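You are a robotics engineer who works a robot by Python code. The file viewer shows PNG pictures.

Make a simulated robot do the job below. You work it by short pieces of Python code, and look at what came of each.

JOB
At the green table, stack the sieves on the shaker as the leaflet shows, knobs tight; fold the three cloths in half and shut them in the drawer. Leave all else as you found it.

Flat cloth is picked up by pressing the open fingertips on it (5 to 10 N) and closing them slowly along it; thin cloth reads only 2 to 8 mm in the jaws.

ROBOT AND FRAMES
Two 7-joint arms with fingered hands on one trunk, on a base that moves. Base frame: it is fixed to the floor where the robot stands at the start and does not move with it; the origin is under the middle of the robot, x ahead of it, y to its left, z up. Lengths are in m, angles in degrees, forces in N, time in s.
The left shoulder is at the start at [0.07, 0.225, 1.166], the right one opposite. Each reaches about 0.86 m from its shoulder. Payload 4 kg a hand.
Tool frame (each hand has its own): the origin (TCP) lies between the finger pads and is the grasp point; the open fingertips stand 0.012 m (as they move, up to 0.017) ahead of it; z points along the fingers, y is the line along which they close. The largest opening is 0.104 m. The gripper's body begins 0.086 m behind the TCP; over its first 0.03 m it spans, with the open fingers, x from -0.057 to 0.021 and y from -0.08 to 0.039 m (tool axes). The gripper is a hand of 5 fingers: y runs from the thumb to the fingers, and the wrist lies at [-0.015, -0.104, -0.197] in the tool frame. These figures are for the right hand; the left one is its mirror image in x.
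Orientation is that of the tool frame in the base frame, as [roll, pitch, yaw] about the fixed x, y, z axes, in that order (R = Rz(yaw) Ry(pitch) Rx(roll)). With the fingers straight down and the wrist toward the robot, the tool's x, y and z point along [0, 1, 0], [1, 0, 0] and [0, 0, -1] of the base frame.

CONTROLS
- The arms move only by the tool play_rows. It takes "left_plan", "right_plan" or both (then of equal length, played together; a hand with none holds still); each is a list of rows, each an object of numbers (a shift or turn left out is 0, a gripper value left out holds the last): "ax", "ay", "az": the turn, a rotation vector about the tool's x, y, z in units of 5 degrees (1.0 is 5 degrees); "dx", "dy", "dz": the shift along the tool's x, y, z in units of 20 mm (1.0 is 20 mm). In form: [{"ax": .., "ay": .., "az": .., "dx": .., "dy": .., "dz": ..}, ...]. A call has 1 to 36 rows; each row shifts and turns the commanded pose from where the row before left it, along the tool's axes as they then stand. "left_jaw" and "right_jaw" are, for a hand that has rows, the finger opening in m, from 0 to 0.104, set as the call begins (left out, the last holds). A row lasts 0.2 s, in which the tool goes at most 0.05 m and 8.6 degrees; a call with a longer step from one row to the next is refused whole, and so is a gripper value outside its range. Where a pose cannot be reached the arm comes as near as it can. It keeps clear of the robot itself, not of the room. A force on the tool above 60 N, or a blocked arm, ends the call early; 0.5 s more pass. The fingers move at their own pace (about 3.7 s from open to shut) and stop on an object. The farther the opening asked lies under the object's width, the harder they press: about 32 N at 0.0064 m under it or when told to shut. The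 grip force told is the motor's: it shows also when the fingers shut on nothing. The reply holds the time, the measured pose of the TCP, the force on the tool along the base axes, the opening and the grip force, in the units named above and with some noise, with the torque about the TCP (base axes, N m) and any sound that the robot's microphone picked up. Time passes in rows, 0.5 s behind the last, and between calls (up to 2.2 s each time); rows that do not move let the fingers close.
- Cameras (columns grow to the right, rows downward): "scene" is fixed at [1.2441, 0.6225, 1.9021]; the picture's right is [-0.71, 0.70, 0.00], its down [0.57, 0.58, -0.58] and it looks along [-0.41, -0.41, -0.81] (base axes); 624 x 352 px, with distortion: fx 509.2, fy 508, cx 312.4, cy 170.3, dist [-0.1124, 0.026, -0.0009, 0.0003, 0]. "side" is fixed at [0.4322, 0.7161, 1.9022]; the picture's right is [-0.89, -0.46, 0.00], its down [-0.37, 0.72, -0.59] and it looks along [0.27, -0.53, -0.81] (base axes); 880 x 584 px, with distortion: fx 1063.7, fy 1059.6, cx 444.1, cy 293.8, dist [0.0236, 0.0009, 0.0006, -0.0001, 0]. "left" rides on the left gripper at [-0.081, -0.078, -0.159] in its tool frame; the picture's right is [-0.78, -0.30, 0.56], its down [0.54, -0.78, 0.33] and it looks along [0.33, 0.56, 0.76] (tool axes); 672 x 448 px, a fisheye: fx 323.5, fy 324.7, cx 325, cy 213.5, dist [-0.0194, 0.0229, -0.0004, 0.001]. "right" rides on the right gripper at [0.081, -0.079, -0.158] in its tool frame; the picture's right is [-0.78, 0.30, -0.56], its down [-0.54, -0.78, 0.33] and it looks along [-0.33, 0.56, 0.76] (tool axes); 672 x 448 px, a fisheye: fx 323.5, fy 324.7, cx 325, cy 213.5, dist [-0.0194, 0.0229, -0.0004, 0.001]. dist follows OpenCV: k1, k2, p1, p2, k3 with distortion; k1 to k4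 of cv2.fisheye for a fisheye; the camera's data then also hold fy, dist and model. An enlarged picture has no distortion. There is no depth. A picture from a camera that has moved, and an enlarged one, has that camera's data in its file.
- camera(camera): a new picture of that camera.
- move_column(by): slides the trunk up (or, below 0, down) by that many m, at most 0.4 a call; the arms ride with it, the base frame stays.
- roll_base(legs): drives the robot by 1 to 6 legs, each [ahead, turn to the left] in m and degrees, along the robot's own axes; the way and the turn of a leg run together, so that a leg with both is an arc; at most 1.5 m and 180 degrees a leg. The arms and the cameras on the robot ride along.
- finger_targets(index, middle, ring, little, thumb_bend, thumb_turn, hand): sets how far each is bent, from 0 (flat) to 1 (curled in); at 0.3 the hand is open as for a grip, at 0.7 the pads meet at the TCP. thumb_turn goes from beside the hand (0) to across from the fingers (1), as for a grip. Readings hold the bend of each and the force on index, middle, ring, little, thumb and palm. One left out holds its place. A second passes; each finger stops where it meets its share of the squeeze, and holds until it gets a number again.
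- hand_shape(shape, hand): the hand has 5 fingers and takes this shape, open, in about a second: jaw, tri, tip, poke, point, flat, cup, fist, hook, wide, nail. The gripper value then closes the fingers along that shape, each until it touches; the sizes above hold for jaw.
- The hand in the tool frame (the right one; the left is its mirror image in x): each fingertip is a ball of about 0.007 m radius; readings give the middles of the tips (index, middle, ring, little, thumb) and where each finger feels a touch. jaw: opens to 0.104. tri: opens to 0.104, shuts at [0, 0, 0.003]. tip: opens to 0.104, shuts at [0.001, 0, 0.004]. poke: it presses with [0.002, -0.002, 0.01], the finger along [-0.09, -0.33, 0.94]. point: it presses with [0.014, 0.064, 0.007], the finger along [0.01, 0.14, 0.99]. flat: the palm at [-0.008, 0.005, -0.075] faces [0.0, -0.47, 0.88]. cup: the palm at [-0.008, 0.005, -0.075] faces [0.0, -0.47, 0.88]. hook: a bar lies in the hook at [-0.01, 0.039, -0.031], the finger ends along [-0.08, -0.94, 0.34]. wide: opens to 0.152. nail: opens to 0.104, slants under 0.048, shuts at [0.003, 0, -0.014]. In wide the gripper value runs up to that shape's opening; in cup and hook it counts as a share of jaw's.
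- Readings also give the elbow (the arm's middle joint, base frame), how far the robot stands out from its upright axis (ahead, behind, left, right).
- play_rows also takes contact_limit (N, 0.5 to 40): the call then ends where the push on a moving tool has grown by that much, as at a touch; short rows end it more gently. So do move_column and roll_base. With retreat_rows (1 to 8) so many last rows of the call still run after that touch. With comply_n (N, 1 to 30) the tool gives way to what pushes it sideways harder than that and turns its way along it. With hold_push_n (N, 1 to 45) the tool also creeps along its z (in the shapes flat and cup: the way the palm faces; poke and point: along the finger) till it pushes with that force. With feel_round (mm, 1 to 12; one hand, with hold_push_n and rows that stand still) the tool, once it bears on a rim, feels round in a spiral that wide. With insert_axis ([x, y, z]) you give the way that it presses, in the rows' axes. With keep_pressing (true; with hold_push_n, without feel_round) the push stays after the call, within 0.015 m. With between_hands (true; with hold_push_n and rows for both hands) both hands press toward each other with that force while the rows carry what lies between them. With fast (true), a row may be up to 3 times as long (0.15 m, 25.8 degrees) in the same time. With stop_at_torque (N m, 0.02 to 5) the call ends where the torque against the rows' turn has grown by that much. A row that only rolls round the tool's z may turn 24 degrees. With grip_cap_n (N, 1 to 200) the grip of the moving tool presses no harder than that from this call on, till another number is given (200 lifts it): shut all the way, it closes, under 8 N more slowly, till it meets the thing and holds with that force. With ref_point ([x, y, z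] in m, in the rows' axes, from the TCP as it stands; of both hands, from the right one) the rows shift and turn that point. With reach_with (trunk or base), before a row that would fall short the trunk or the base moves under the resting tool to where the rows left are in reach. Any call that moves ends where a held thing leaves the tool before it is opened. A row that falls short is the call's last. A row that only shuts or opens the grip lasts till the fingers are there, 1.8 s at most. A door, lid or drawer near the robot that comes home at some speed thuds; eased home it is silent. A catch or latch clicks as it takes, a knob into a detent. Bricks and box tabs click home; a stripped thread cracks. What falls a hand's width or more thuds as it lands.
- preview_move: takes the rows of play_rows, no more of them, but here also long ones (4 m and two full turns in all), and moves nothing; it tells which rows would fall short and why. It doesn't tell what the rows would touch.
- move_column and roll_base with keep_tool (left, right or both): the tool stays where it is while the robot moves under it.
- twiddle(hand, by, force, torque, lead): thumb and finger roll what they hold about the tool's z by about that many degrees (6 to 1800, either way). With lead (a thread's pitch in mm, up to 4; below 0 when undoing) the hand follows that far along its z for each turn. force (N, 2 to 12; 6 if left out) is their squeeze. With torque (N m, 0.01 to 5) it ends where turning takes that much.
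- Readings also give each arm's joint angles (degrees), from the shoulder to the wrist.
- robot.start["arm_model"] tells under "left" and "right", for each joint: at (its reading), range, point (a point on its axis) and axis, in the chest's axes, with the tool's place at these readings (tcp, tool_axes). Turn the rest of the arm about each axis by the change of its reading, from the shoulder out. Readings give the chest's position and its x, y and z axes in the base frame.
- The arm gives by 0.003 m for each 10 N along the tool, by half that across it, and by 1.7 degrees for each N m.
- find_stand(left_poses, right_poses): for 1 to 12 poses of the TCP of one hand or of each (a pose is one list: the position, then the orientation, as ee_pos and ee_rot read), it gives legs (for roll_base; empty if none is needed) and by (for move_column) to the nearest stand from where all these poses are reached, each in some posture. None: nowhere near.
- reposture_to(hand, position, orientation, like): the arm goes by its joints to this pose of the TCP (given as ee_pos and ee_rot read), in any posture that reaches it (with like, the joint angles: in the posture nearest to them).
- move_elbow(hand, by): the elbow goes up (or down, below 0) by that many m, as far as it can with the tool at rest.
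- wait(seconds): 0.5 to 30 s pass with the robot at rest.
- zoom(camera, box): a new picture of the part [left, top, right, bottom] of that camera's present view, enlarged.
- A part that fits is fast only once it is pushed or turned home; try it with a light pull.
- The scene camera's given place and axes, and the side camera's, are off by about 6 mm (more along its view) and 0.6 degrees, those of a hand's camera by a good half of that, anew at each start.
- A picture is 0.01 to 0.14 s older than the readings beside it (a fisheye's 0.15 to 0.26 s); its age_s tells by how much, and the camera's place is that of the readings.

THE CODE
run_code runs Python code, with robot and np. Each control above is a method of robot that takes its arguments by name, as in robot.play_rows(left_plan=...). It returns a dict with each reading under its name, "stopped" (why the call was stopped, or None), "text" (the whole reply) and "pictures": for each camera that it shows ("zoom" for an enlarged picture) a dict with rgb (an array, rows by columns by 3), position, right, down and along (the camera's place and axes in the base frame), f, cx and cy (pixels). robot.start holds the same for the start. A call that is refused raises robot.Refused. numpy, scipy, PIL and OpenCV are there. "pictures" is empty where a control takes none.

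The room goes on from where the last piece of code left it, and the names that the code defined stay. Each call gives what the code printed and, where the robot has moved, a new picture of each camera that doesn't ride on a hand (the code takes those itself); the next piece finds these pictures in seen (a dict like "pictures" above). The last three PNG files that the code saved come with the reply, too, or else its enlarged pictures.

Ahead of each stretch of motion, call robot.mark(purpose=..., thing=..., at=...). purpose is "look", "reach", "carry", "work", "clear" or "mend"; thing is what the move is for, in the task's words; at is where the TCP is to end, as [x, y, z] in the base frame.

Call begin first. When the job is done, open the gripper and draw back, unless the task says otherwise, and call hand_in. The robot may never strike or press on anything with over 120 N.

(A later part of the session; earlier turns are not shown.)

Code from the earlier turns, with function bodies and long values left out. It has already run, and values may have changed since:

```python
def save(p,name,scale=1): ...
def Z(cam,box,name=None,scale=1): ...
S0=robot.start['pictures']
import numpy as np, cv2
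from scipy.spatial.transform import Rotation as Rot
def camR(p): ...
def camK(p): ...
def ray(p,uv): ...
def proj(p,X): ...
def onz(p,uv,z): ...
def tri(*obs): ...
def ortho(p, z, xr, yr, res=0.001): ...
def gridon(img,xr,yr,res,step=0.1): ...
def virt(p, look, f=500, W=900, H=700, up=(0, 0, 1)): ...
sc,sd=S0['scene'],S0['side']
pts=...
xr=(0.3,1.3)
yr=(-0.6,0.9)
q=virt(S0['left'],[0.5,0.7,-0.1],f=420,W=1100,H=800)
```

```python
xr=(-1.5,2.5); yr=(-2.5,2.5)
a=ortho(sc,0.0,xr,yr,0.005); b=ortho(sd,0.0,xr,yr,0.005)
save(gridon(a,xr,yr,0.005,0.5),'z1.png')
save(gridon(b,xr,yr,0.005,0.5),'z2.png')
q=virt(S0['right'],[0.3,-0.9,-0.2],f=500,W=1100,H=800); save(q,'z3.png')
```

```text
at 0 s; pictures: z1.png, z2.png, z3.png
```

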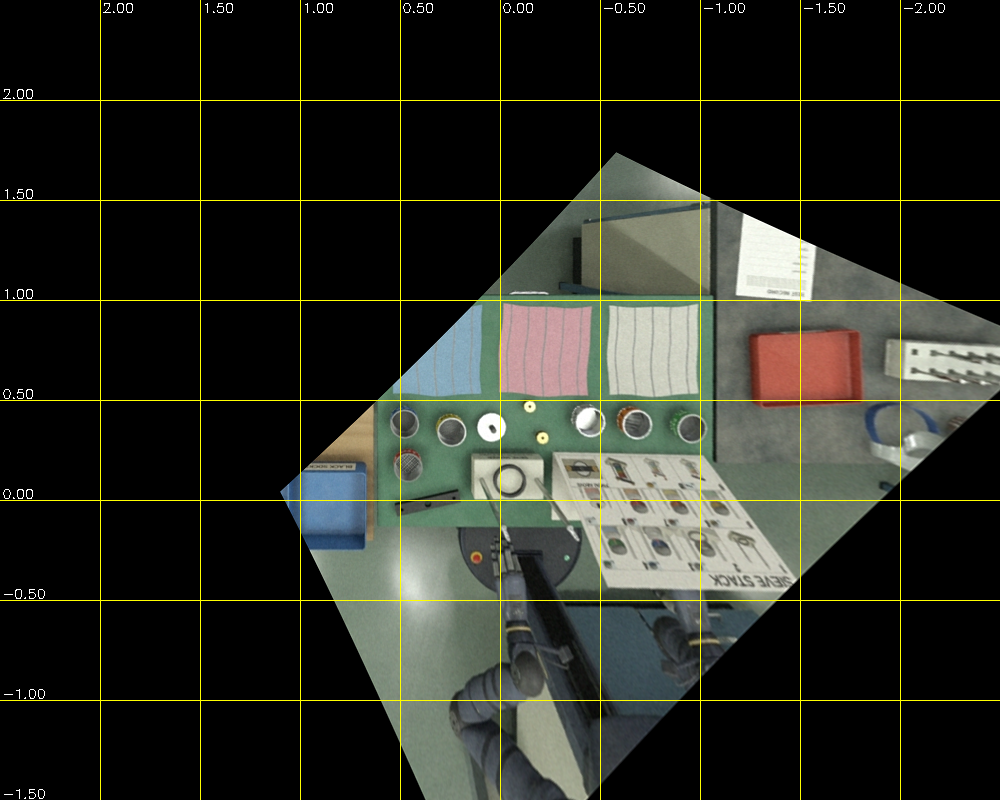

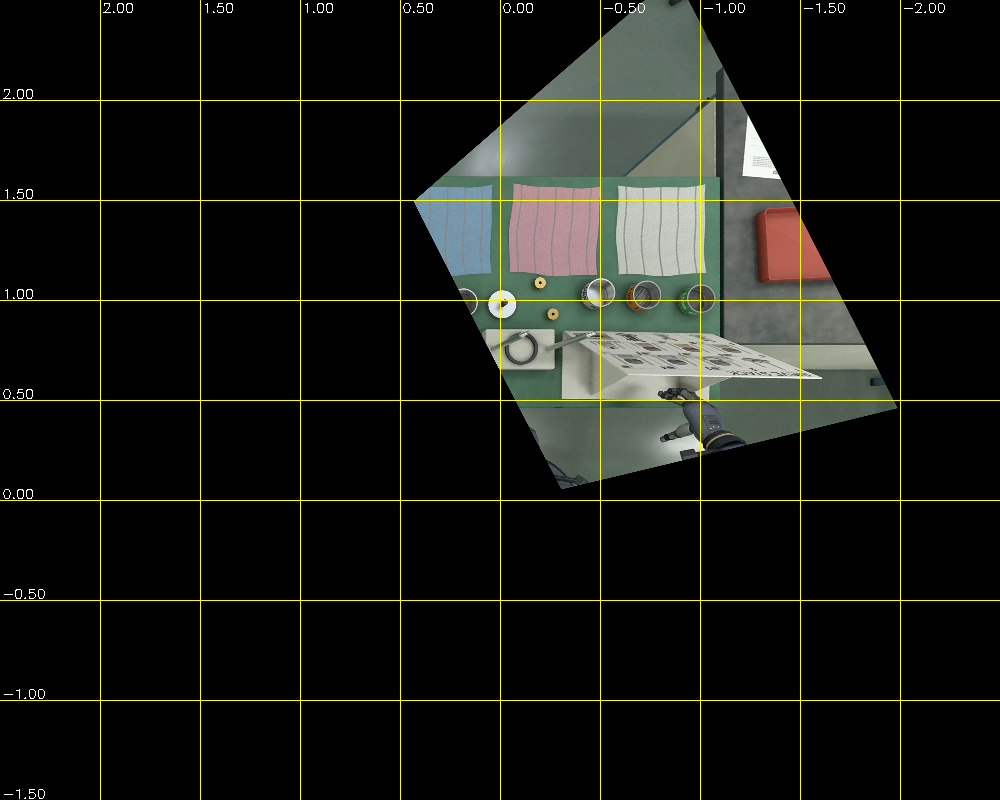

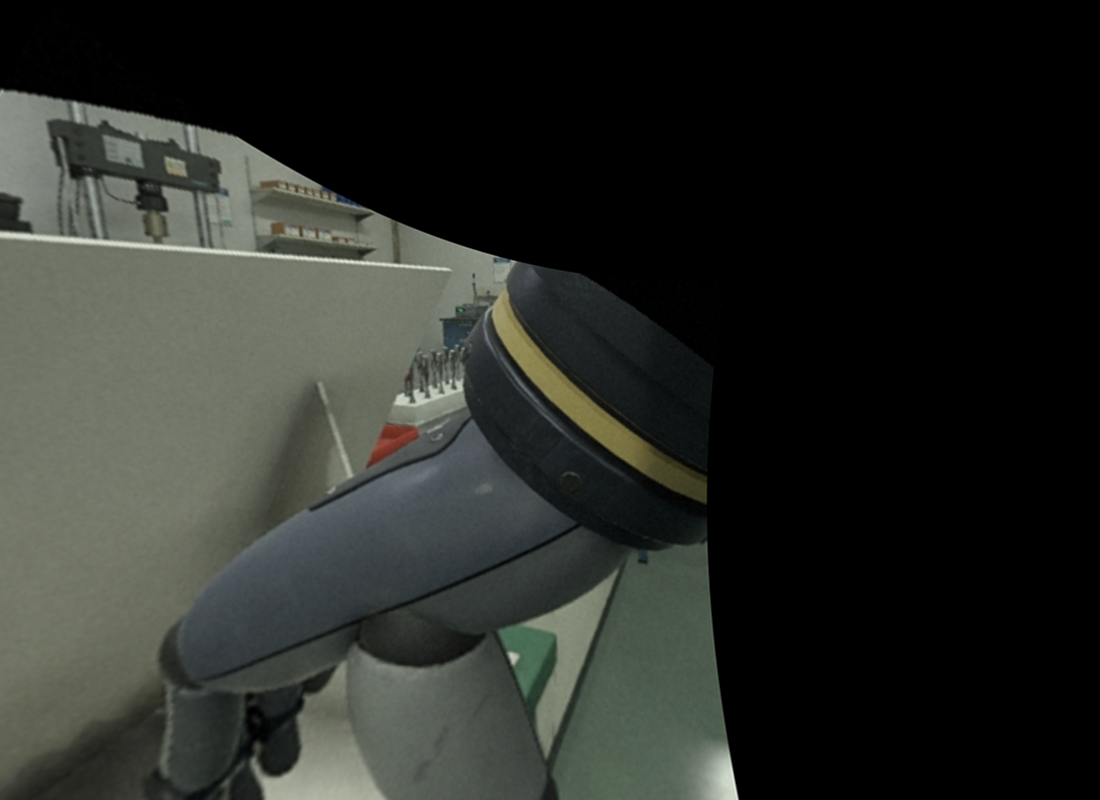

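```python
open('lib2.py','w').write('''
AM=robot.start['arm_model']
ST=dict(robot.start)
def Rrpy(r): return Rot.from_euler('xyz',r,degrees=True).as_matrix()
def rpy(R): return Rot.from_matrix(R).as_euler('xyz',degrees=True)
def upd(r):
    for k,v in r.items():
        if k!='pictures': ST[k]=v
    return r
def pose(h): return np.array(ST[h+'_ee_pos'],float),Rrpy(ST[h+'_ee_rot'])
def fk(h,q):
    m=AM[h]; R=np.eye(3); t=np.zeros(3); pts=[]
    for i in range(7):
        a=np.array(m['axis'][i]); a=a/np.linalg.norm(a); p=np.array(m['point'][i])
        pts.append(R@p+t)
        Ri=Rot.from_rotvec(a*np.radians(q[i]-m['at'][i])).as_matrix()
        t=R@(p-Ri@p)+t; R=R@Ri
    return R@np.array(m['tcp'])+t, R@np.array(m['tool_axes']).T, np.array(pts)
def brief(r,hs=('left','right')):
    print('t',r.get('t'),'stopped',r.get('stopped'),'base',r.get('robot x, y, heading'),'chest',r.get('chest position'))
    for h in hs:
        print(' ',h,r[h+'_ee_pos'],r[h+'_ee_rot'],'F',r[h+'_contact_force'],'T',r[h+'_wrist_torque'],'w',r[h+'_width'],'g',r[h+'_grip_force'],r[h+'_shape'],'ff',r[h+'_finger forces'],'q',r[h+'_joint angles'],'el',r[h+'_elbow'])
    for l in r['text'].split('\\n'):
        k=l.split(':')[0]
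        if k not in robot.start and l.strip(): print('  >',l)
def torows(poses,p0,R0):
    rows=[]
    for p,R in poses:
        d=R0.T@(p-p0)/0.02; a=Rot.from_matrix(R0.T@R).as_rotvec(degrees=True)/5
        rows.append(dict(dx=float(d[0]),dy=float(d[1]),dz=float(d[2]),ax=float(a[0]),ay=float(a[1]),az=float(a[2])))
        p0,R0=p,R
    return rows
def Ry(a): return Rot.from_euler('y',a,degrees=True).as_matrix()
def Rx(a): return Rot.from_euler('x',a,degrees=True).as_matrix()
def Rz(a): return Rot.from_euler('z',a,degrees=True).as_matrix()
RD=np.array([[0,1,0],[1,0,0],[0,0,-1.]]).T
def tool(yaw,pitch=0,roll=0):
    # yaw: way that the fingers' side (tool y) faces; pitch>0: fingers tilt forward; roll about the forward axis
    return Rz(yaw)@Rx(roll)@Ry(-pitch)@RD
def smooth(way,n=None,step=0.035,astep=7.0,blend=0.04):
    # way: list of (p,R), the first is the start. Corners are rounded; gives evenly timed poses with soft ends
    P=[np.array(w[0],float) for w in way]; Rs=[Rot.from_matrix(w[1]) for w in way]
    dp=[];dr=[]
    for i in range(len(P)-1):
        for s in np.linspace(0,1,60,endpoint=False):
            dp.append(P[i]*(1-s)+P[i+1]*s); dr.append(Rs[i]*Rot.from_rotvec((Rs[i].inv()*Rs[i+1]).as_rotvec()*s))
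    dp.append(P[-1]); dr.append(Rs[-1]); dp=np.array(dp)
    for i in range(1,len(P)-1):
        la=np.linalg.norm(P[i]-P[i-1]); lb=np.linalg.norm(P[i+1]-P[i])
        if la<1e-6 or lb<1e-6: continue
        ka=int(60*min(0.5,blend/la)); kb=int(60*min(0.5,blend/lb))
        if ka<1 or kb<1: continue
        A=P[i]+(P[i-1]-P[i])*ka/60; B=P[i]+(P[i+1]-P[i])*kb/60
        for j in range(-ka,kb+1):
            s=0.5+0.5*(j/ka if j<0 else j/kb)
            dp[60*i+j]=(1-s)**2*A+2*s*(1-s)*P[i]+s*s*B
    c=[0]
    for i in range(1,len(dp)):
        c.append(c[-1]+max(np.linalg.norm(dp[i]-dp[i-1])/step,np.degrees((dr[i-1].inv()*dr[i]).magnitude())/astep,1e-9))
    c=np.array(c)
    need=int(np.ceil(c[-1]+1.0)) if c[-1]>1 else max(1,int(np.ceil(c[-1])))
    if n is None: n=need
    w=np.ones(n)
    if n>=3: w[0]=0.55; w[-1]=0.45
    u=np.cumsum(w)/w.sum()*c[-1]; out=[]
    for x in u:
        k=min(max(np.searchsorted(c,x),1),len(c)-1); s=min(1,(x-c[k-1])/(c[k]-c[k-1]))
        out.append((dp[k-1]*(1-s)+dp[k]*s,(dr[k-1]*Rot.from_rotvec((dr[k-1].inv()*dr[k]).as_rotvec()*s)).as_matrix()))
    return out
def plans(left=None,right=None,n=None,hold=0,**kw):
    W={h:[pose(h)]+list(w) for h,w in (('left',left),('right',right)) if w is not None}
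    if n is None: n=max(len(smooth(w,**kw)) for w in W.values())
    return {h+'_plan':torows(smooth(w,n,**kw),*w[0])+[dict(dx=0.0)]*hold for h,w in W.items()}
def prev(pl):
    r=robot.preview_move(**{k:v for k,v in pl.items() if k.endswith('_plan')}); print('rows',[len(v) for k,v in pl.items() if k.endswith('_plan')],r['text']); return r
def play(pl,**kw):
    r=upd(robot.play_rows(**pl,**kw)); brief(r,[k[:-5] for k in pl if k.endswith('_plan')]); return r
def cam(c):
    r=robot.camera(camera=c); return r['pictures'][c]
''')
exec(open('lib2.py').read())
for h in ('left','right'):
    p,R,pts=fk(h,ST[h+'_joint angles']); print(p+ST['chest position'],rpy(R)); print(pts)
p=Z('scene',[280,0,624,190],'z1.png',2)
q=Z('left',[0,60,230,330],'z2.png',1.6)
q=Z('right',[400,100,672,448],'z3.png',1.6)
```

```text
[0.3597 0.2549 0.8164] [179.9136   0.0107  89.9539]
[[ 0.0699  0.1549  0.0001]
 [ 0.0699  0.2249  0.0001]
 [ 0.0417  0.2713 -0.0827]
 [-0.005   0.3798 -0.2822]
 [ 0.086   0.3485 -0.251 ]
 [ 0.2549  0.2699 -0.1523]
 [ 0.288   0.2699 -0.1961]]
[ 0.4315 -0.0904  0.9134] [-179.9555    0.0147   90.0655]
[[ 0.0699 -0.1551  0.0001]
 [ 0.0699 -0.2251  0.0001]
 [ 0.0965 -0.2182 -0.0951]
 [ 0.1756 -0.1935 -0.3116]
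 [ 0.2349 -0.1607 -0.2363]
 [ 0.3271 -0.1056 -0.055 ]
 [ 0.3602 -0.1056 -0.0989]]
at 0 s; pictures: z1.png, z2.png, z3.png
```

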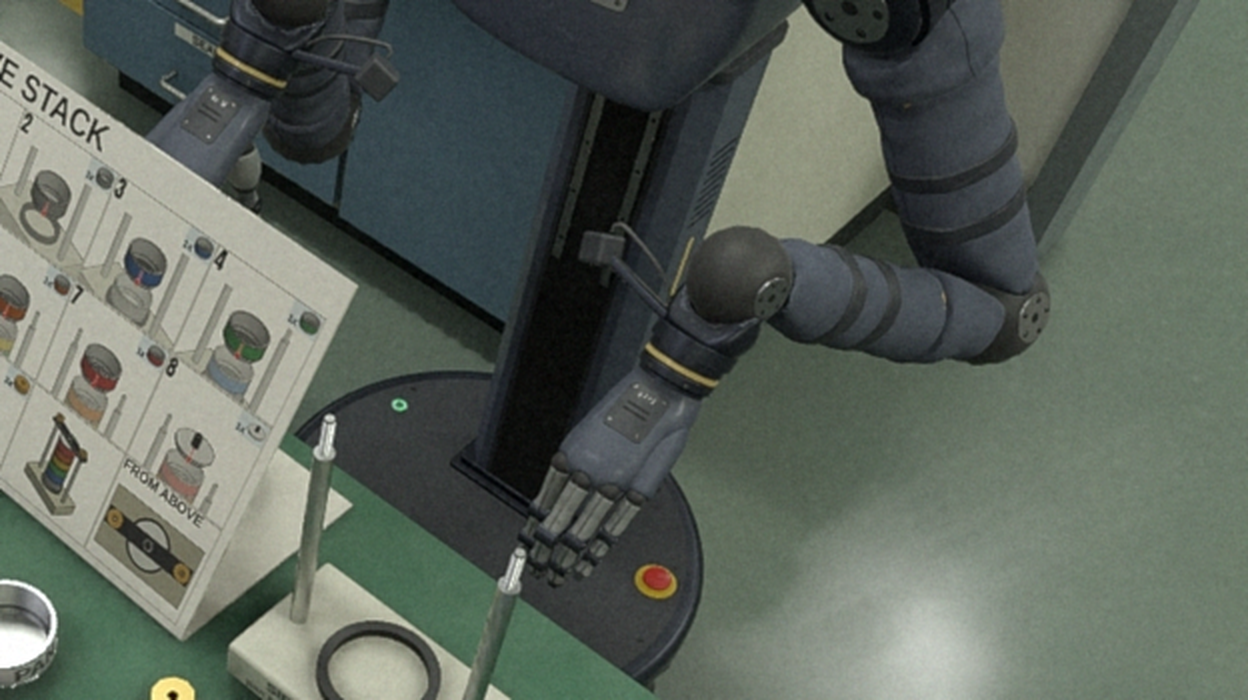

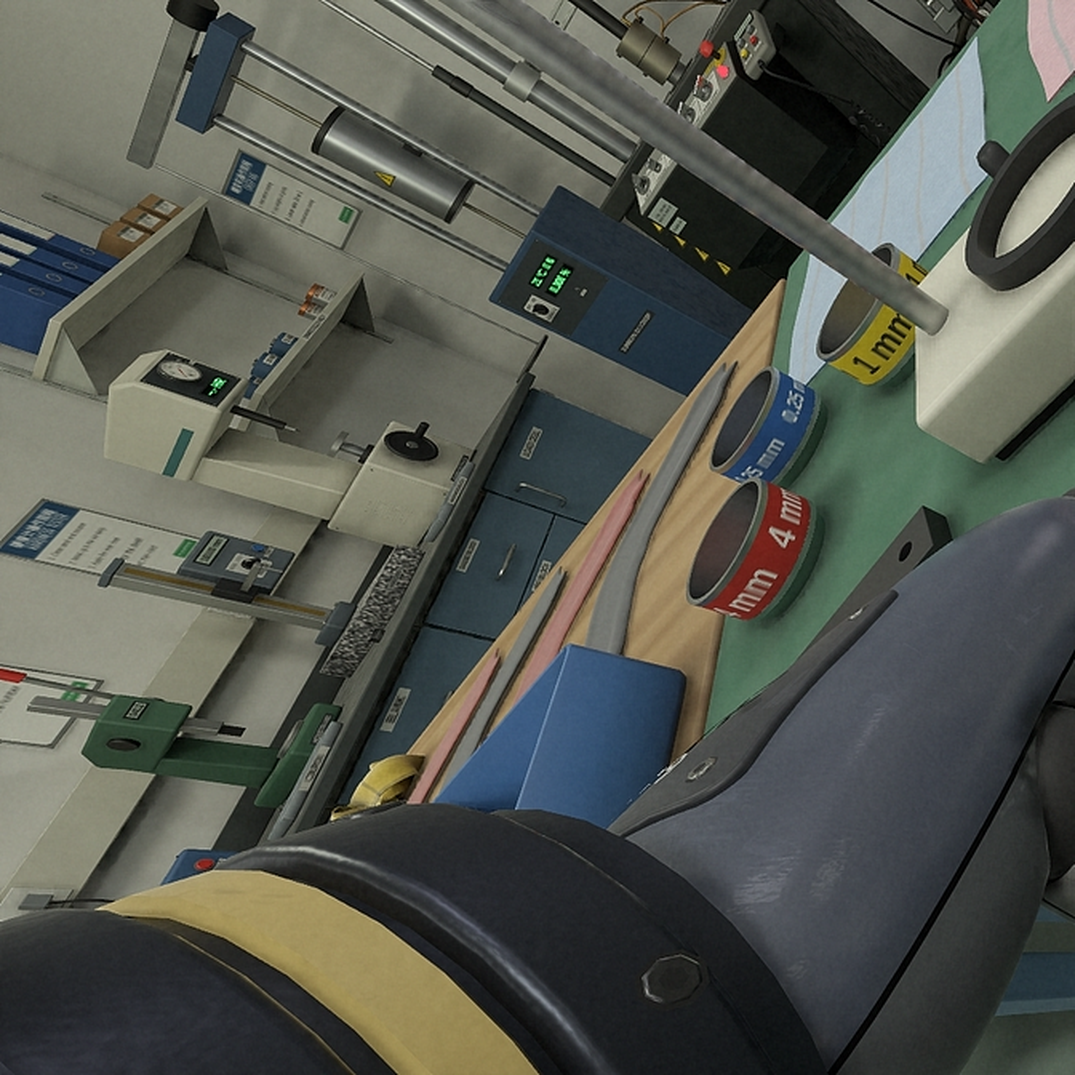

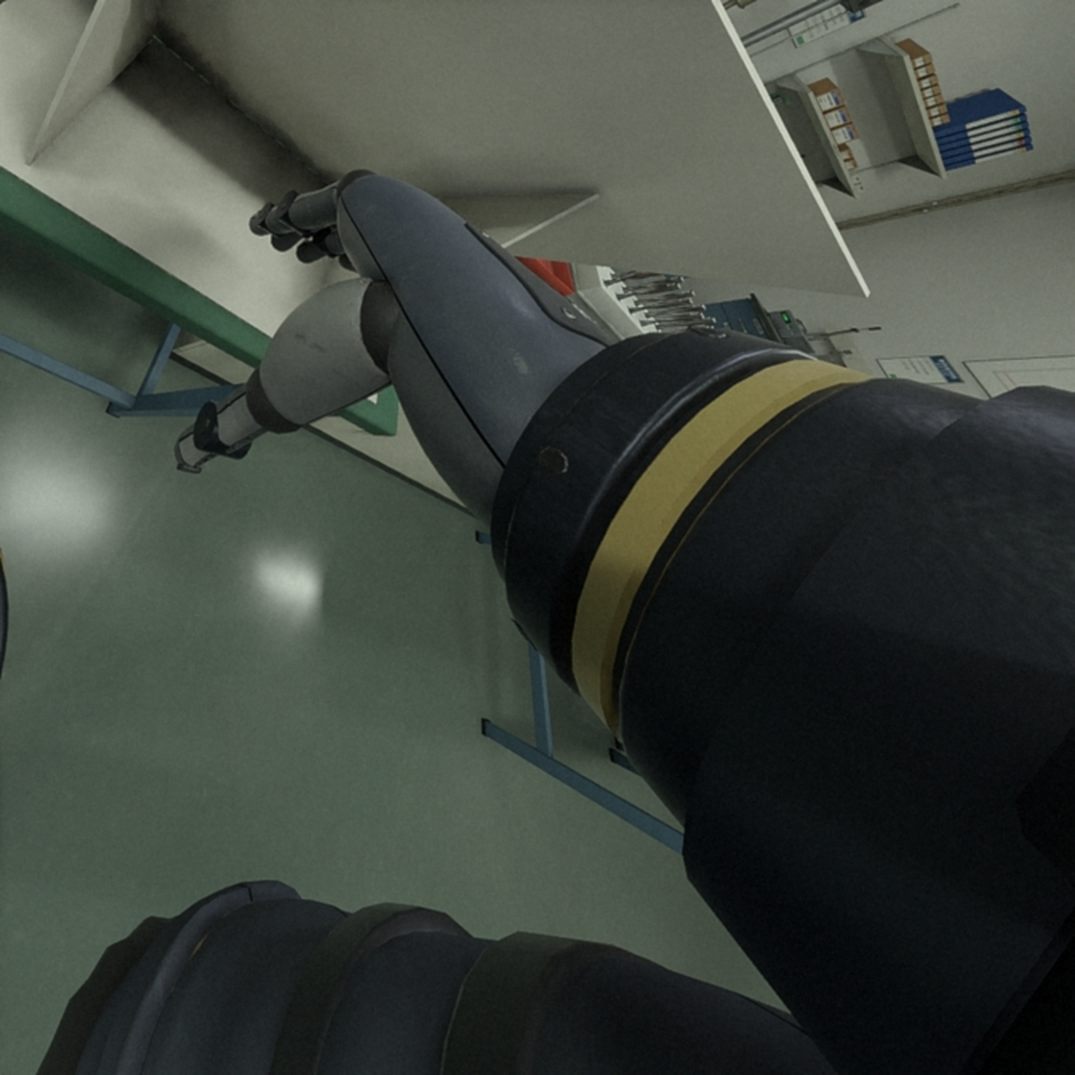

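```python
print({a:b for a,b in q.items() if a!='rgb'})
for uv in [(478,538),(485,730),(612,755),(110,410)]:
    print(uv,onz(q,np.array(uv)/1.6,0))
L0=S0['left']
for uv in [(598,540),(310,660),(978,300),(803,120)]:
    print(uv,onz(L0,np.array(uv)/1.6,0))
q2=Z('left',[0,60,230,330])
for uv in [(783,280),(405,755),(600,520)]:
    print(uv,onz(q2,np.array(uv)/1.6,0.78))
xr=(-1.5,2.5); yr=(-2.5,2.5)
save(gridon(ortho(L0,0.0,xr,yr,0.005),xr,yr,0.005,0.5),'z1.png')
```

```text
{'position': array([ 0.3533, -0.0095,  1.0725]), 'right': array([ 0.2961, -0.7768,  0.5558]), 'down': array([-0.7774, -0.5341, -0.3323]), 'along': array([ 0.555 , -0.3337, -0.7621]), 'f': 242.2, 'cx': 152.5, 'cy': 152.5, 'age_s': 0.198}
(478, 538) [ 0.5809 -1.9188  0.    ]
(485, 730) [ 0.0497 -1.9232  0.    ]
(612, 755) [ 0.0519 -2.8417  0.    ]
(110, 410) [ 0.4702 -0.2969  0.    ]
(598, 540) [0.4754 0.5975 0.    ]
(310, 660) [0.4399 1.6766 0.    ]
(978, 300) [ 0.4761 -0.2948  0.    ]
(803, 120) [ 1.0582 -0.2874  0.    ]
(783, 280) [1.3163 0.7486 0.78  ]
(405, 755) [1.3573 2.0692 0.78  ]
(600, 520) [1.2945 1.2365 0.78  ]
at 0 s; pictures: z1.png
```

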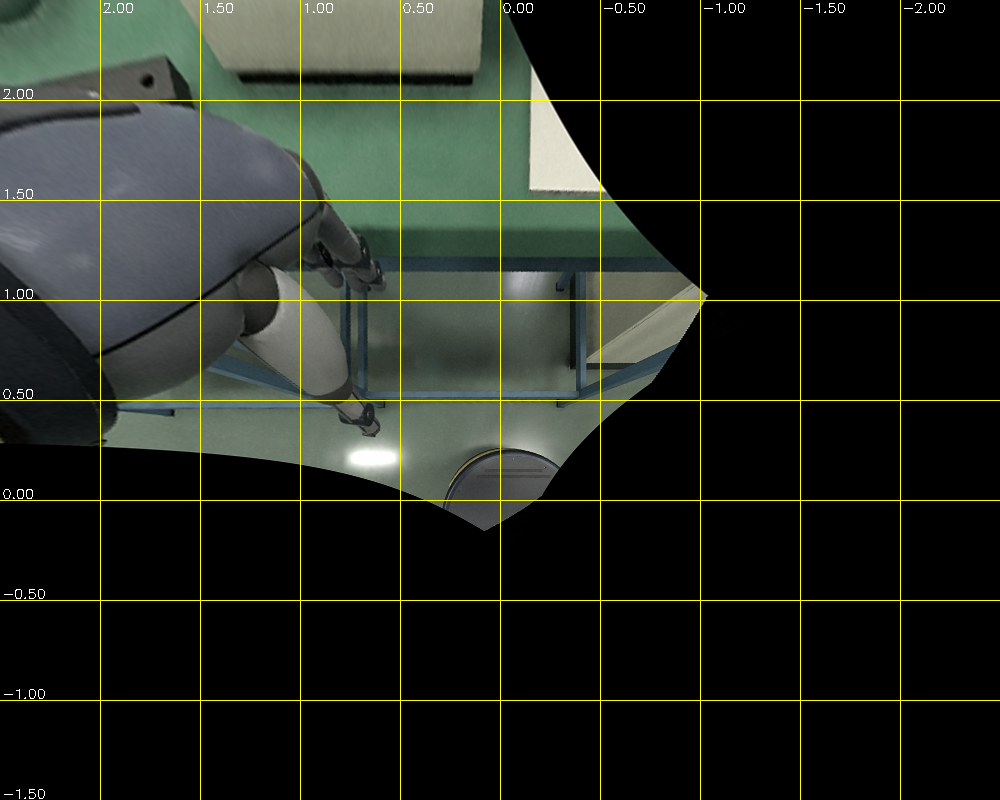

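```python
pl=plans(left=[([0.40,0.14,0.856],tool(0,15))],right=[([0.40,-0.14,0.856],tool(0,15))])
r=prev(pl)
print(r.keys())
```

```text
rows [5, 5] left hand would fall short: row 2 (row 2: joint 4 at its end (1 is at the shoulder); short by 0.011 m and 1.0 degrees; another posture of the arm reaches the last pose; with reach_with the robot looks for a place from which the rows are in reach)
left fingertips at the last pose, as now bent (base frame): [[0.457, 0.134, 0.868], [0.458, 0.151, 0.867], [0.458, 0.168, 0.872], [0.45, 0.183, 0.889], [0.343, 0.14, 0.839]]
right fingertips at the last pose, as now bent (base frame): [[0.457, -0.134, 0.868], [0.458, -0.151, 0.867], [0.457, -0.168, 0.871], [0.45, -0.183, 0.889], [0.344, -0.14, 0.839]]
dict_keys(['stopped', 'text', 'left hand would fall short', 'left fingertips at the last pose, as now bent (base frame)', 'right fingertips at the last pose, as now bent (base frame)', 'pictures'])
at 0 s; pictures: scene, side
```

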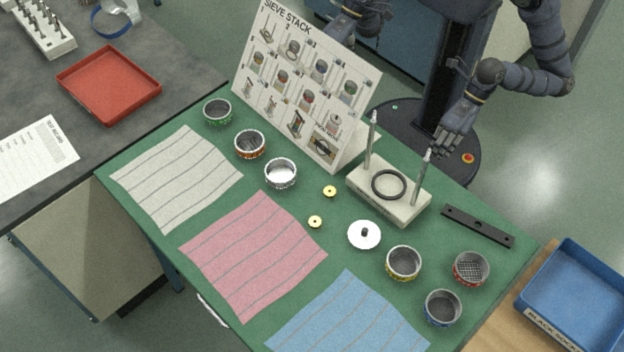

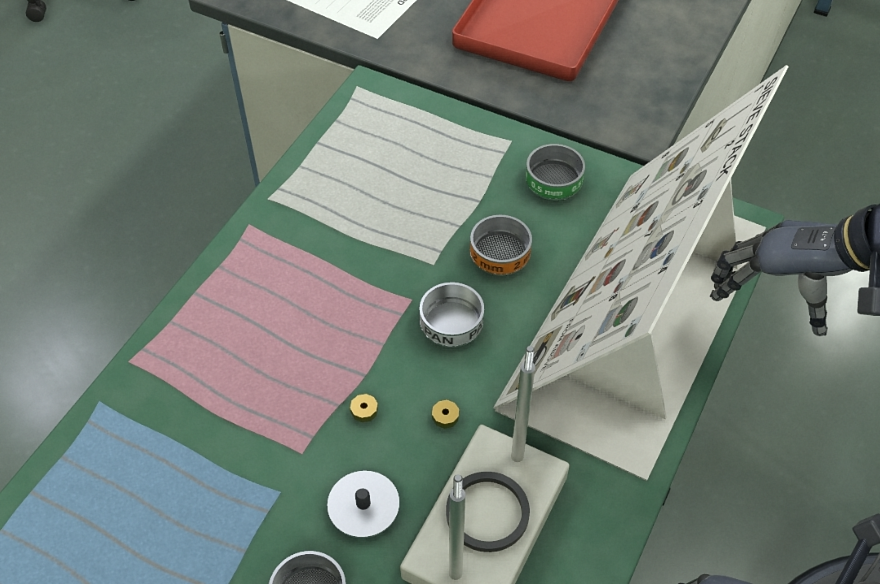

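```python
def zat(camname,base,X,half=None):
    uv=proj(base,X); H,W=base['rgb'].shape[:2]
    if half is None: hw,hh=W/12,H/12
    else: hw,hh=half,half*H/W
    l,t=uv[0]-hw,uv[1]-hh
    l=min(max(l,0),W-2*hw); t=min(max(t,0),H-2*hh)
    return Z(camname,[float(l),float(t),float(l+2*hw),float(t+2*hh)])
items={'pan':[0.765,0.03,0.83],'orange':[0.76,-0.10,0.83],'green':[0.75,-0.25,0.83],'yellow':[0.745,0.415,0.83],'blue':[0.765,0.545,0.83],'red':[0.645,0.535,0.83],'lid':[0.745,0.297,0.82],
'knobA':[0.716,0.155,0.82],'knobB':[0.805,0.19,0.82],'ring':[0.612,0.259,0.85],'postR':[0.613,0.184,1.05],'postL':[0.612,0.335,1.05],'bar':[0.525,0.475,0.815]}
Z0={}
for k,X in items.items():
    Z0['scene',k]=zat('scene',sc,X)
    uv=proj(sd,X)
    if 0<uv[0]<880 and 0<uv[1]<584: Z0['side',k]=zat('side',sd,X)
def sheet(ims,cols,w=440):
    ims=[cv2.resize(i,(w,int(i.shape[0]*w/i.shape[1])),interpolation=cv2.INTER_AREA) for i in ims]
    h=max(i.shape[0] for i in ims); rows=(len(ims)+cols-1)//cols
    S=np.zeros((rows*h,cols*w,3),np.uint8)
    for j,i in enumerate(ims): S[(j//cols)*h:(j//cols)*h+i.shape[0],(j%cols)*w:(j%cols+1)*w]=i
    return S
save(sheet([v['rgb'] for k,v in Z0.items() if k[0]=='scene'],3),'z1.png')
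save(sheet([v['rgb'] for k,v in Z0.items() if k[0]=='side'],3),'z2.png')
pl=plans(left=[([0.41,0.15,0.84],tool(0,15))],right=[([0.41,-0.15,0.84],tool(0,15))])
r=prev(pl)
```

```text
rows [5, 5] every row is in reach
left fingertips at the last pose, as now bent (base frame): [[0.467, 0.144, 0.852], [0.468, 0.161, 0.852], [0.468, 0.178, 0.856], [0.46, 0.193, 0.873], [0.353, 0.15, 0.823]]
right fingertips at the last pose, as now bent (base frame): [[0.467, -0.144, 0.852], [0.468, -0.161, 0.851], [0.467, -0.178, 0.855], [0.46, -0.193, 0.873], [0.353, -0.15, 0.823]]
at 0 s; pictures: scene, side, z1.png, z2.png
```

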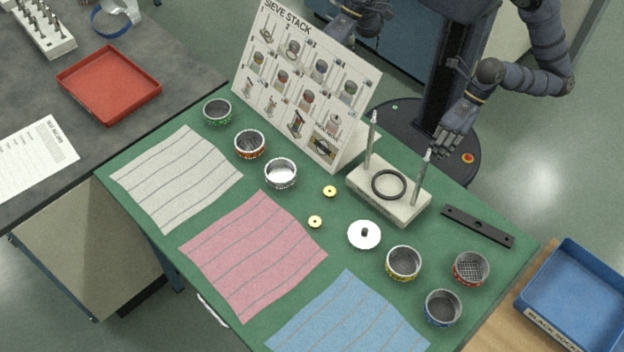

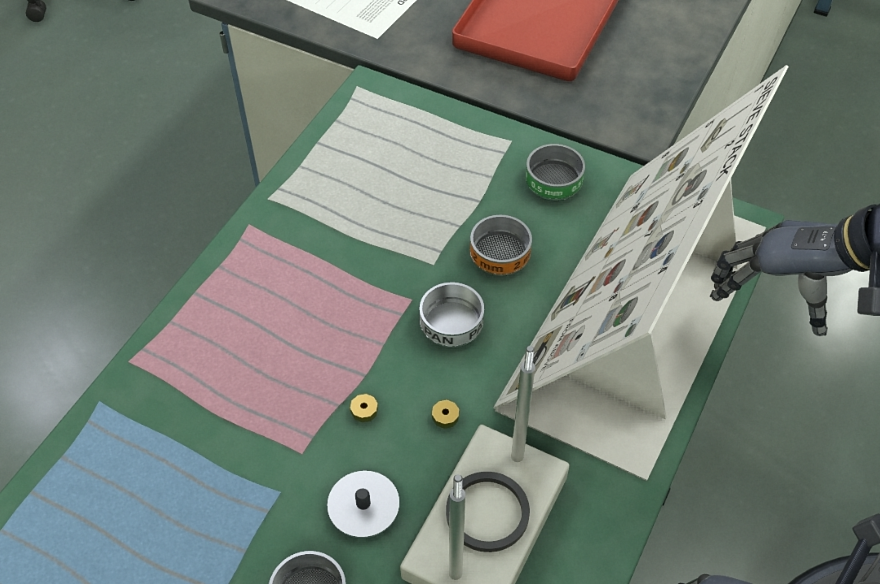

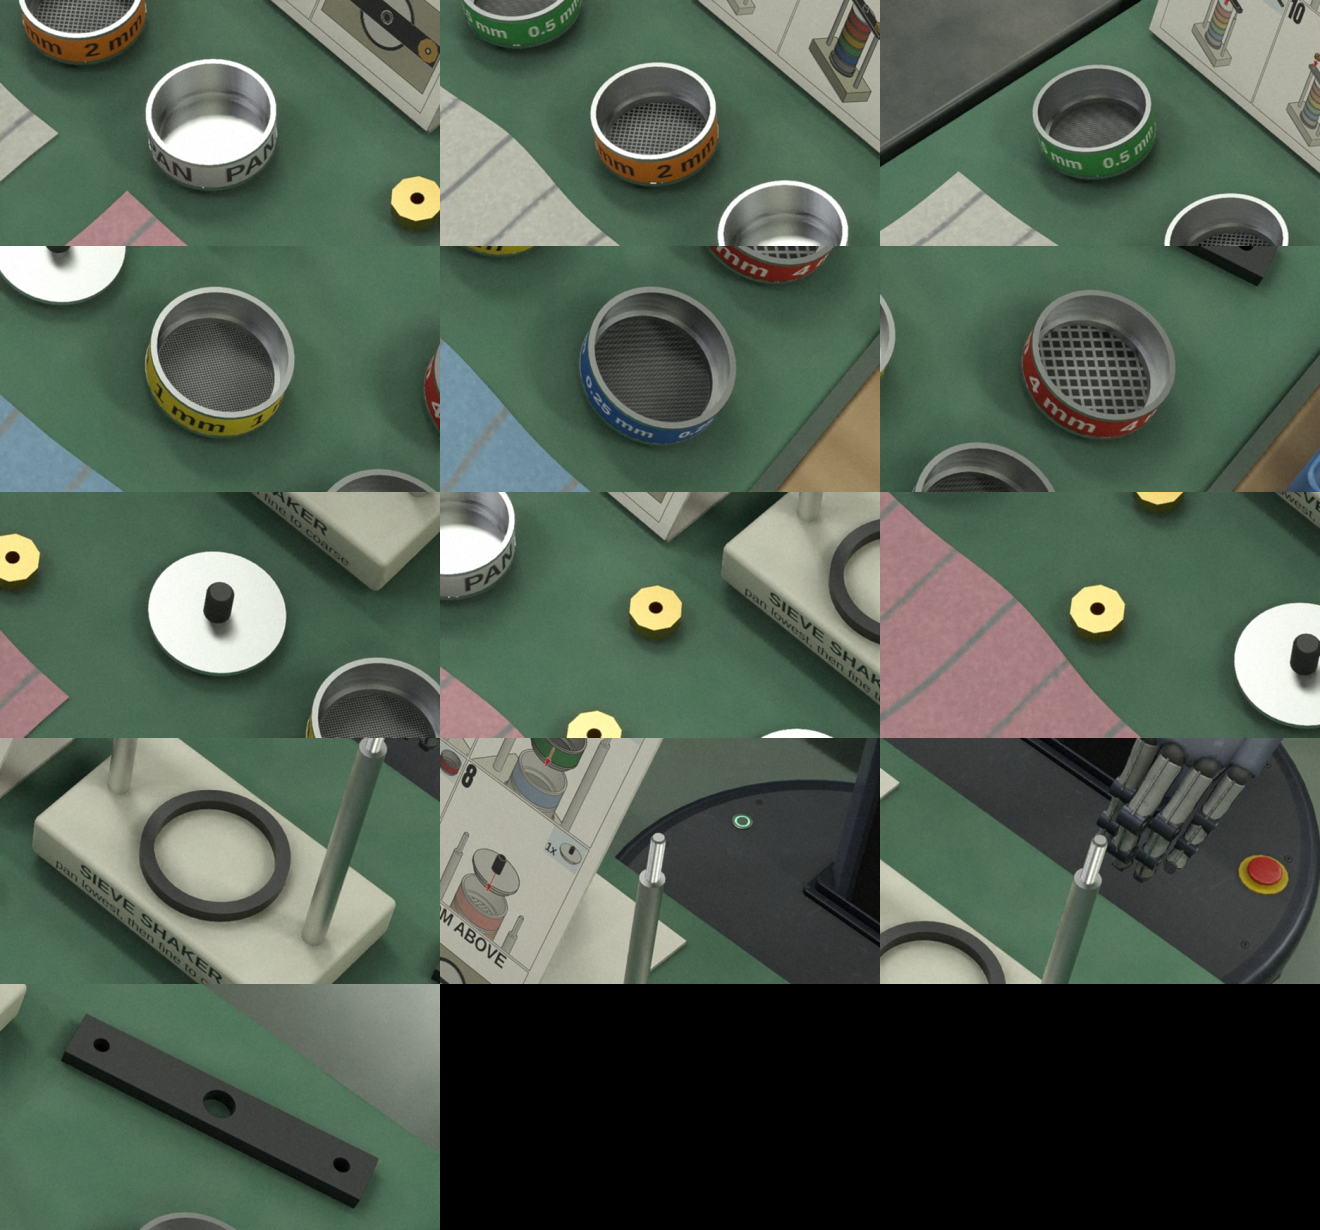

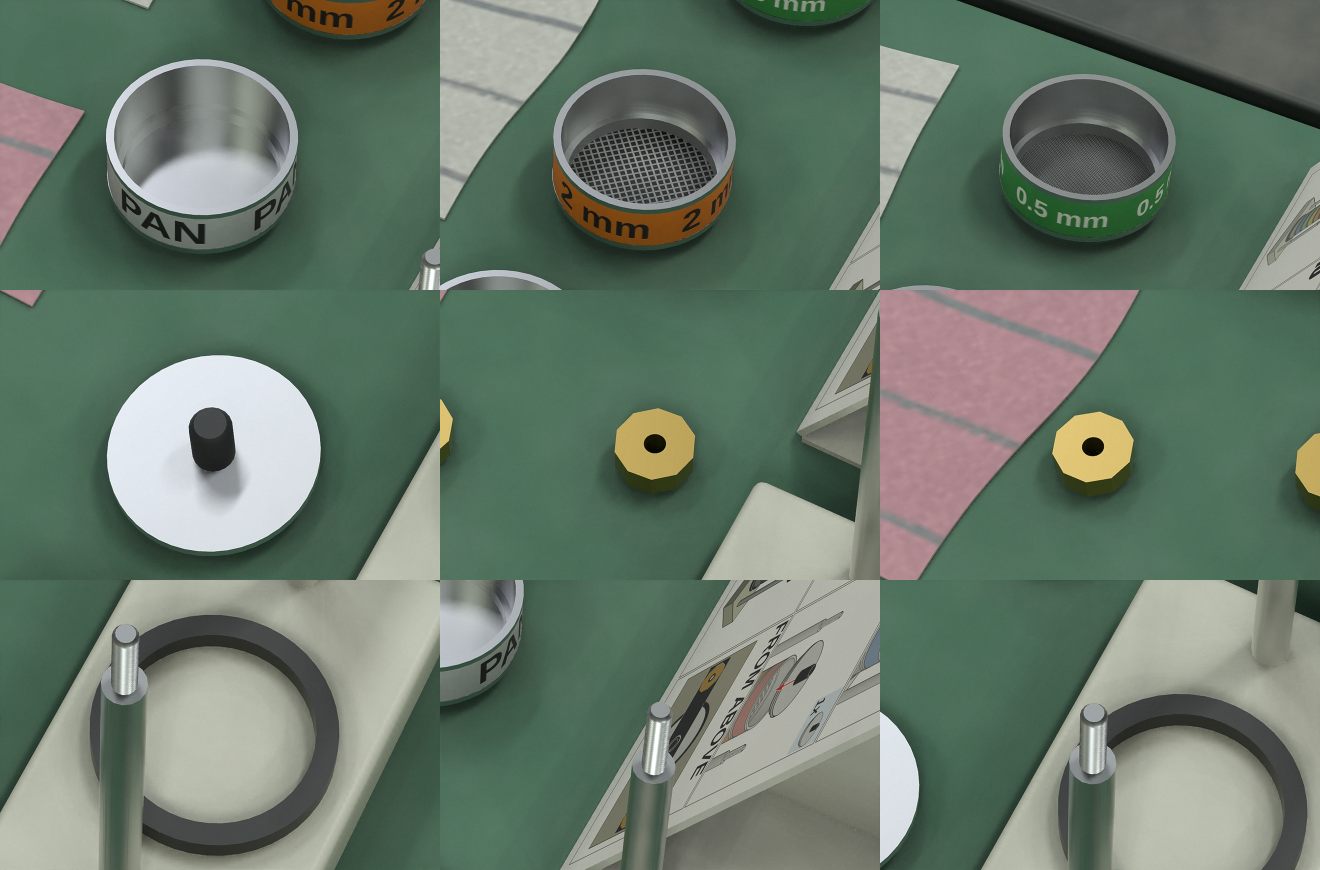

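```python
robot.mark(purpose='reach',thing='drawer side of the green table',at=[0.41,0.15,0.84])
r=play(pl)
H0={'left':cam('left'),'right':cam('right')}
r=upd(robot.move_column(by=0.27)); brief(r)
H1={'left':cam('left'),'right':cam('right')}
save(H1['left'],'z1.png',1.6); save(H1['right'],'z2.png',1.6)
print(r['stands out'])
```

```text
t 1.5 stopped None base [-0.0009, 0.001, 0.1] chest [0.0002, 0.0003, 1.166]
  left [0.4103, 0.1503, 0.8404] [164.9, -0.1, 90.1] F [-0.2, 1.5, -0.8] T [0.0, -0.04, -0.29] w 0.1036 g 0.1 jaw ff [0.0, 0.1, 0.0, 0.0, 0.1, 0.0] q [-11.0, 14.4, -22.5, 140.3, -14.3, -77.6, 26.1] el [0.027, 0.3, 0.847]
  right [0.4103, -0.1501, 0.8399] [164.9, 0.0, 90.1] F [0.8, -0.2, 0.2] T [0.11, 0.22, 0.14] w 0.1036 g 0.0 jaw ff [0.0, 0.0, 0.1, 0.0, 0.0, 0.0] q [-8.0, 21.3, -26.5, 140.3, -13.2, -79.0, 33.7] el [0.044, -0.336, 0.856]
  > left joints allow a turn about the tool's z of: [310.0, -30.0]
  > right joints allow a turn about the tool's z of: [50.0, -310.0]
t 5.3 stopped None base [-0.0009, 0.001, 0.1] chest [0.0005, -0.0001, 1.4354]
  left [0.4103, 0.1497, 1.1098] [165.0, -0.1, 90.1] F [-0.5, -0.2, -0.5] T [0.03, -0.1, -0.07] w 0.1036 g 0.1 jaw ff [0.0, 0.1, 0.1, 0.0, 0.1, 0.0] q [-11.0, 14.5, -22.6, 140.3, -14.2, -77.6, 26.1] el [0.027, 0.3, 1.116]
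  right [0.4102, -0.1504, 1.1089] [165.0, 0.0, 90.0] F [-1.0, 0.9, -0.3] T [-0.05, -0.07, -0.2] w 0.1036 g 0.0 jaw ff [0.0, 0.0, 0.0, 0.0, 0.0, 0.0] q [-8.1, 21.2, -26.5, 140.3, -13.3, -79.1, 33.6] el [0.044, -0.336, 1.125]
[0.48, 0.27, 0.37, 0.41]
at 5 s; pictures: scene, side, z1.png, z2.png
```

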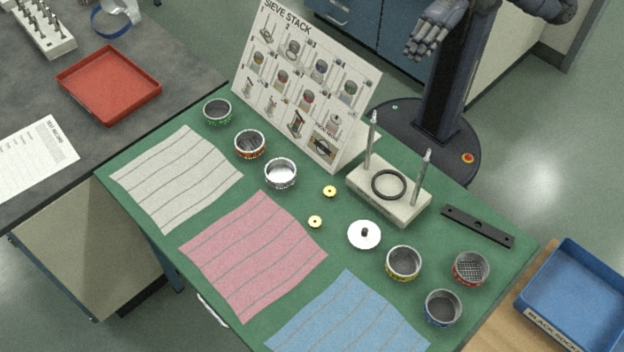

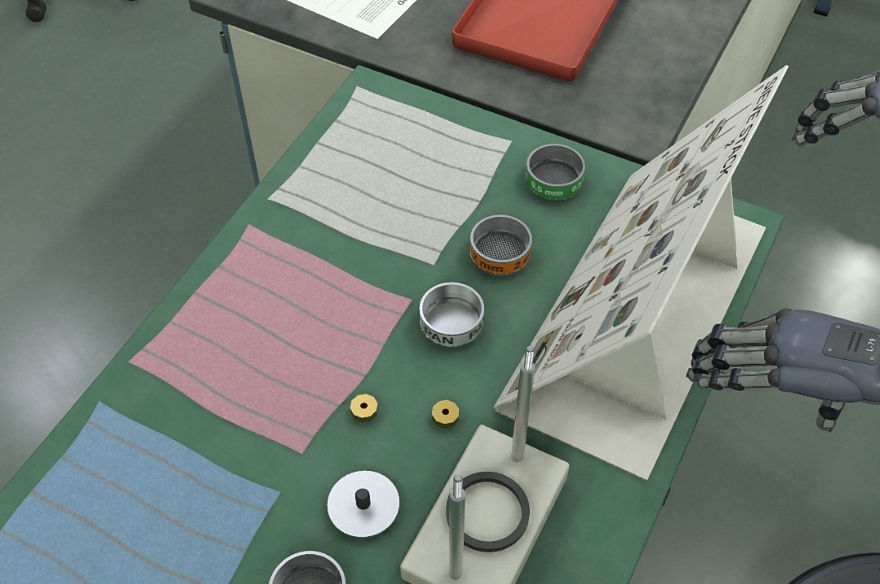

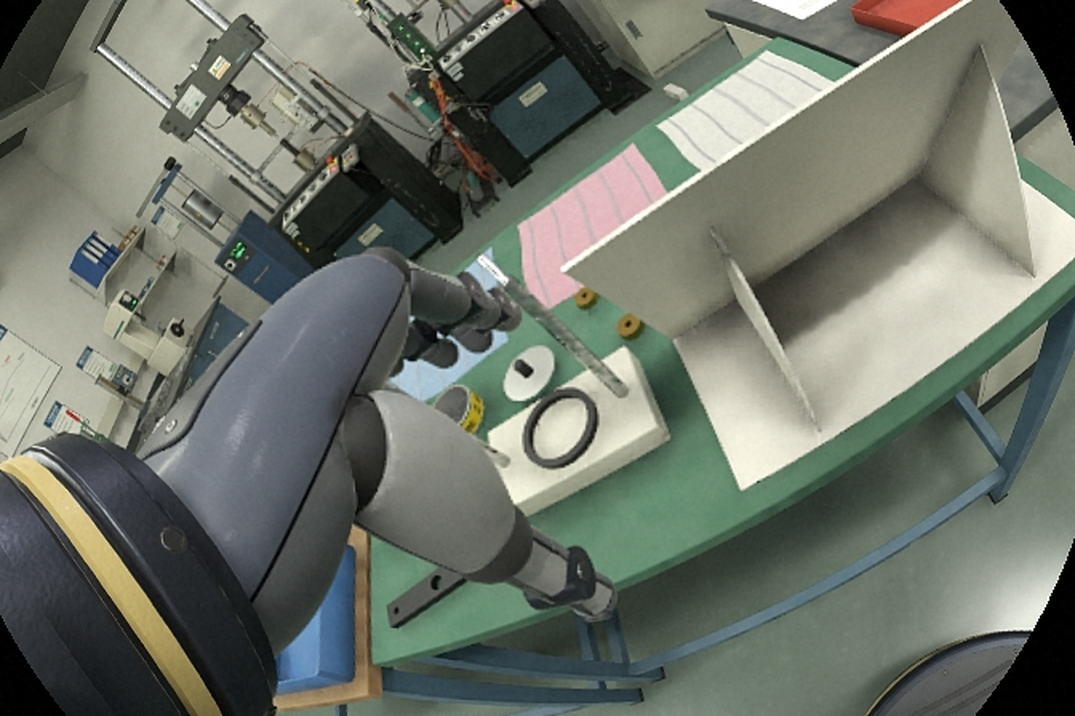

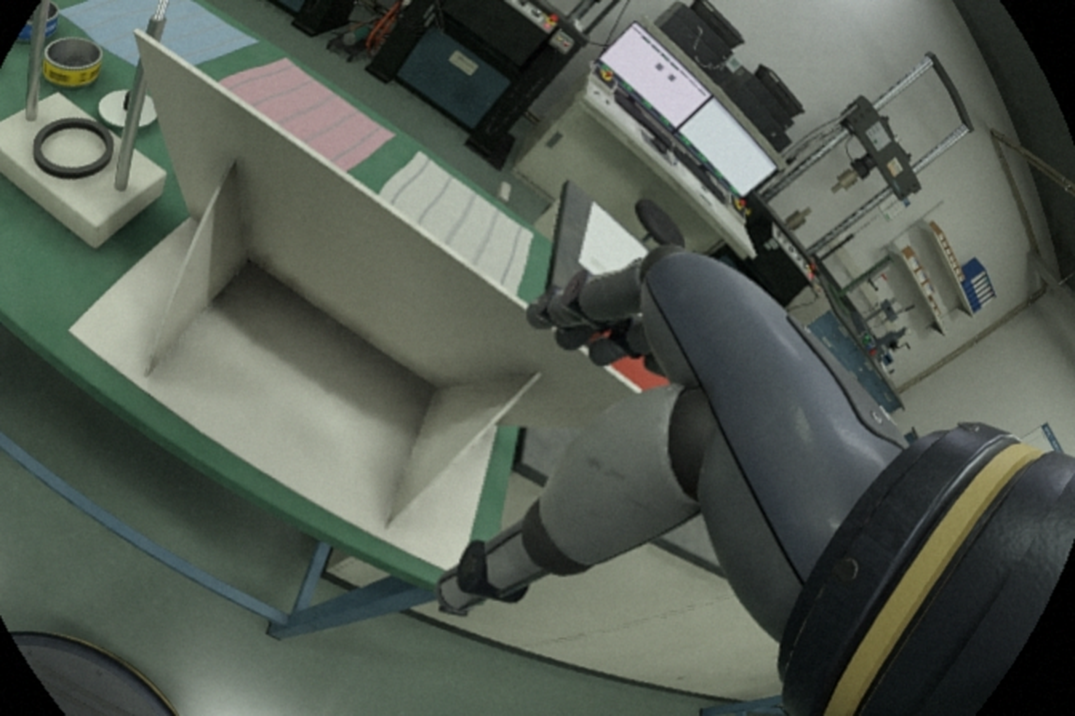

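```python
robot.mark(purpose='reach',thing='drawer side of the green table',at=[-0.15,0.41,1.11])
r=upd(robot.roll_base(legs=[[0,90]])); brief(r)
H2={'left':cam('left'),'right':cam('right')}
save(H2['left'],'z1.png',1.6); save(H2['right'],'z2.png',1.6)
xr=(-1.5,3.5); yr=(-0.5,4.5)
save(np.hstack([gridon(ortho(H2[h],0.0,xr,yr,0.007),xr,yr,0.007,0.5) for h in ('left','right')]),'z3.png')
```

```text
t 9.5 stopped None base [0.0021, -0.0016, 92.2] chest [-0.0004, 0.0002, 1.4354]
  left [-0.165, 0.404, 1.1105] [164.9, 0.0, -177.8] F [-0.2, 1.2, -0.7] T [-0.01, 0.02, -0.1] w 0.1036 g 0.1 jaw ff [0.1, 0.0, 0.0, 0.0, 0.0, 0.0] q [-11.0, 14.4, -22.6, 140.5, -14.2, -77.7, 26.1] el [-0.301, 0.016, 1.116]
  right [0.1346, 0.4156, 1.1096] [165.0, 0.0, -177.9] F [-1.2, -1.3, 0.0] T [0.08, -0.07, -0.17] w 0.1036 g 0.1 jaw ff [0.0, 0.1, 0.1, 0.0, 0.0, 0.0] q [-7.9, 21.1, -26.6, 140.3, -13.3, -79.2, 33.5] el [0.334, 0.057, 1.125]
at 10 s; pictures: scene, side, z1.png, z2.png, z3.png
```

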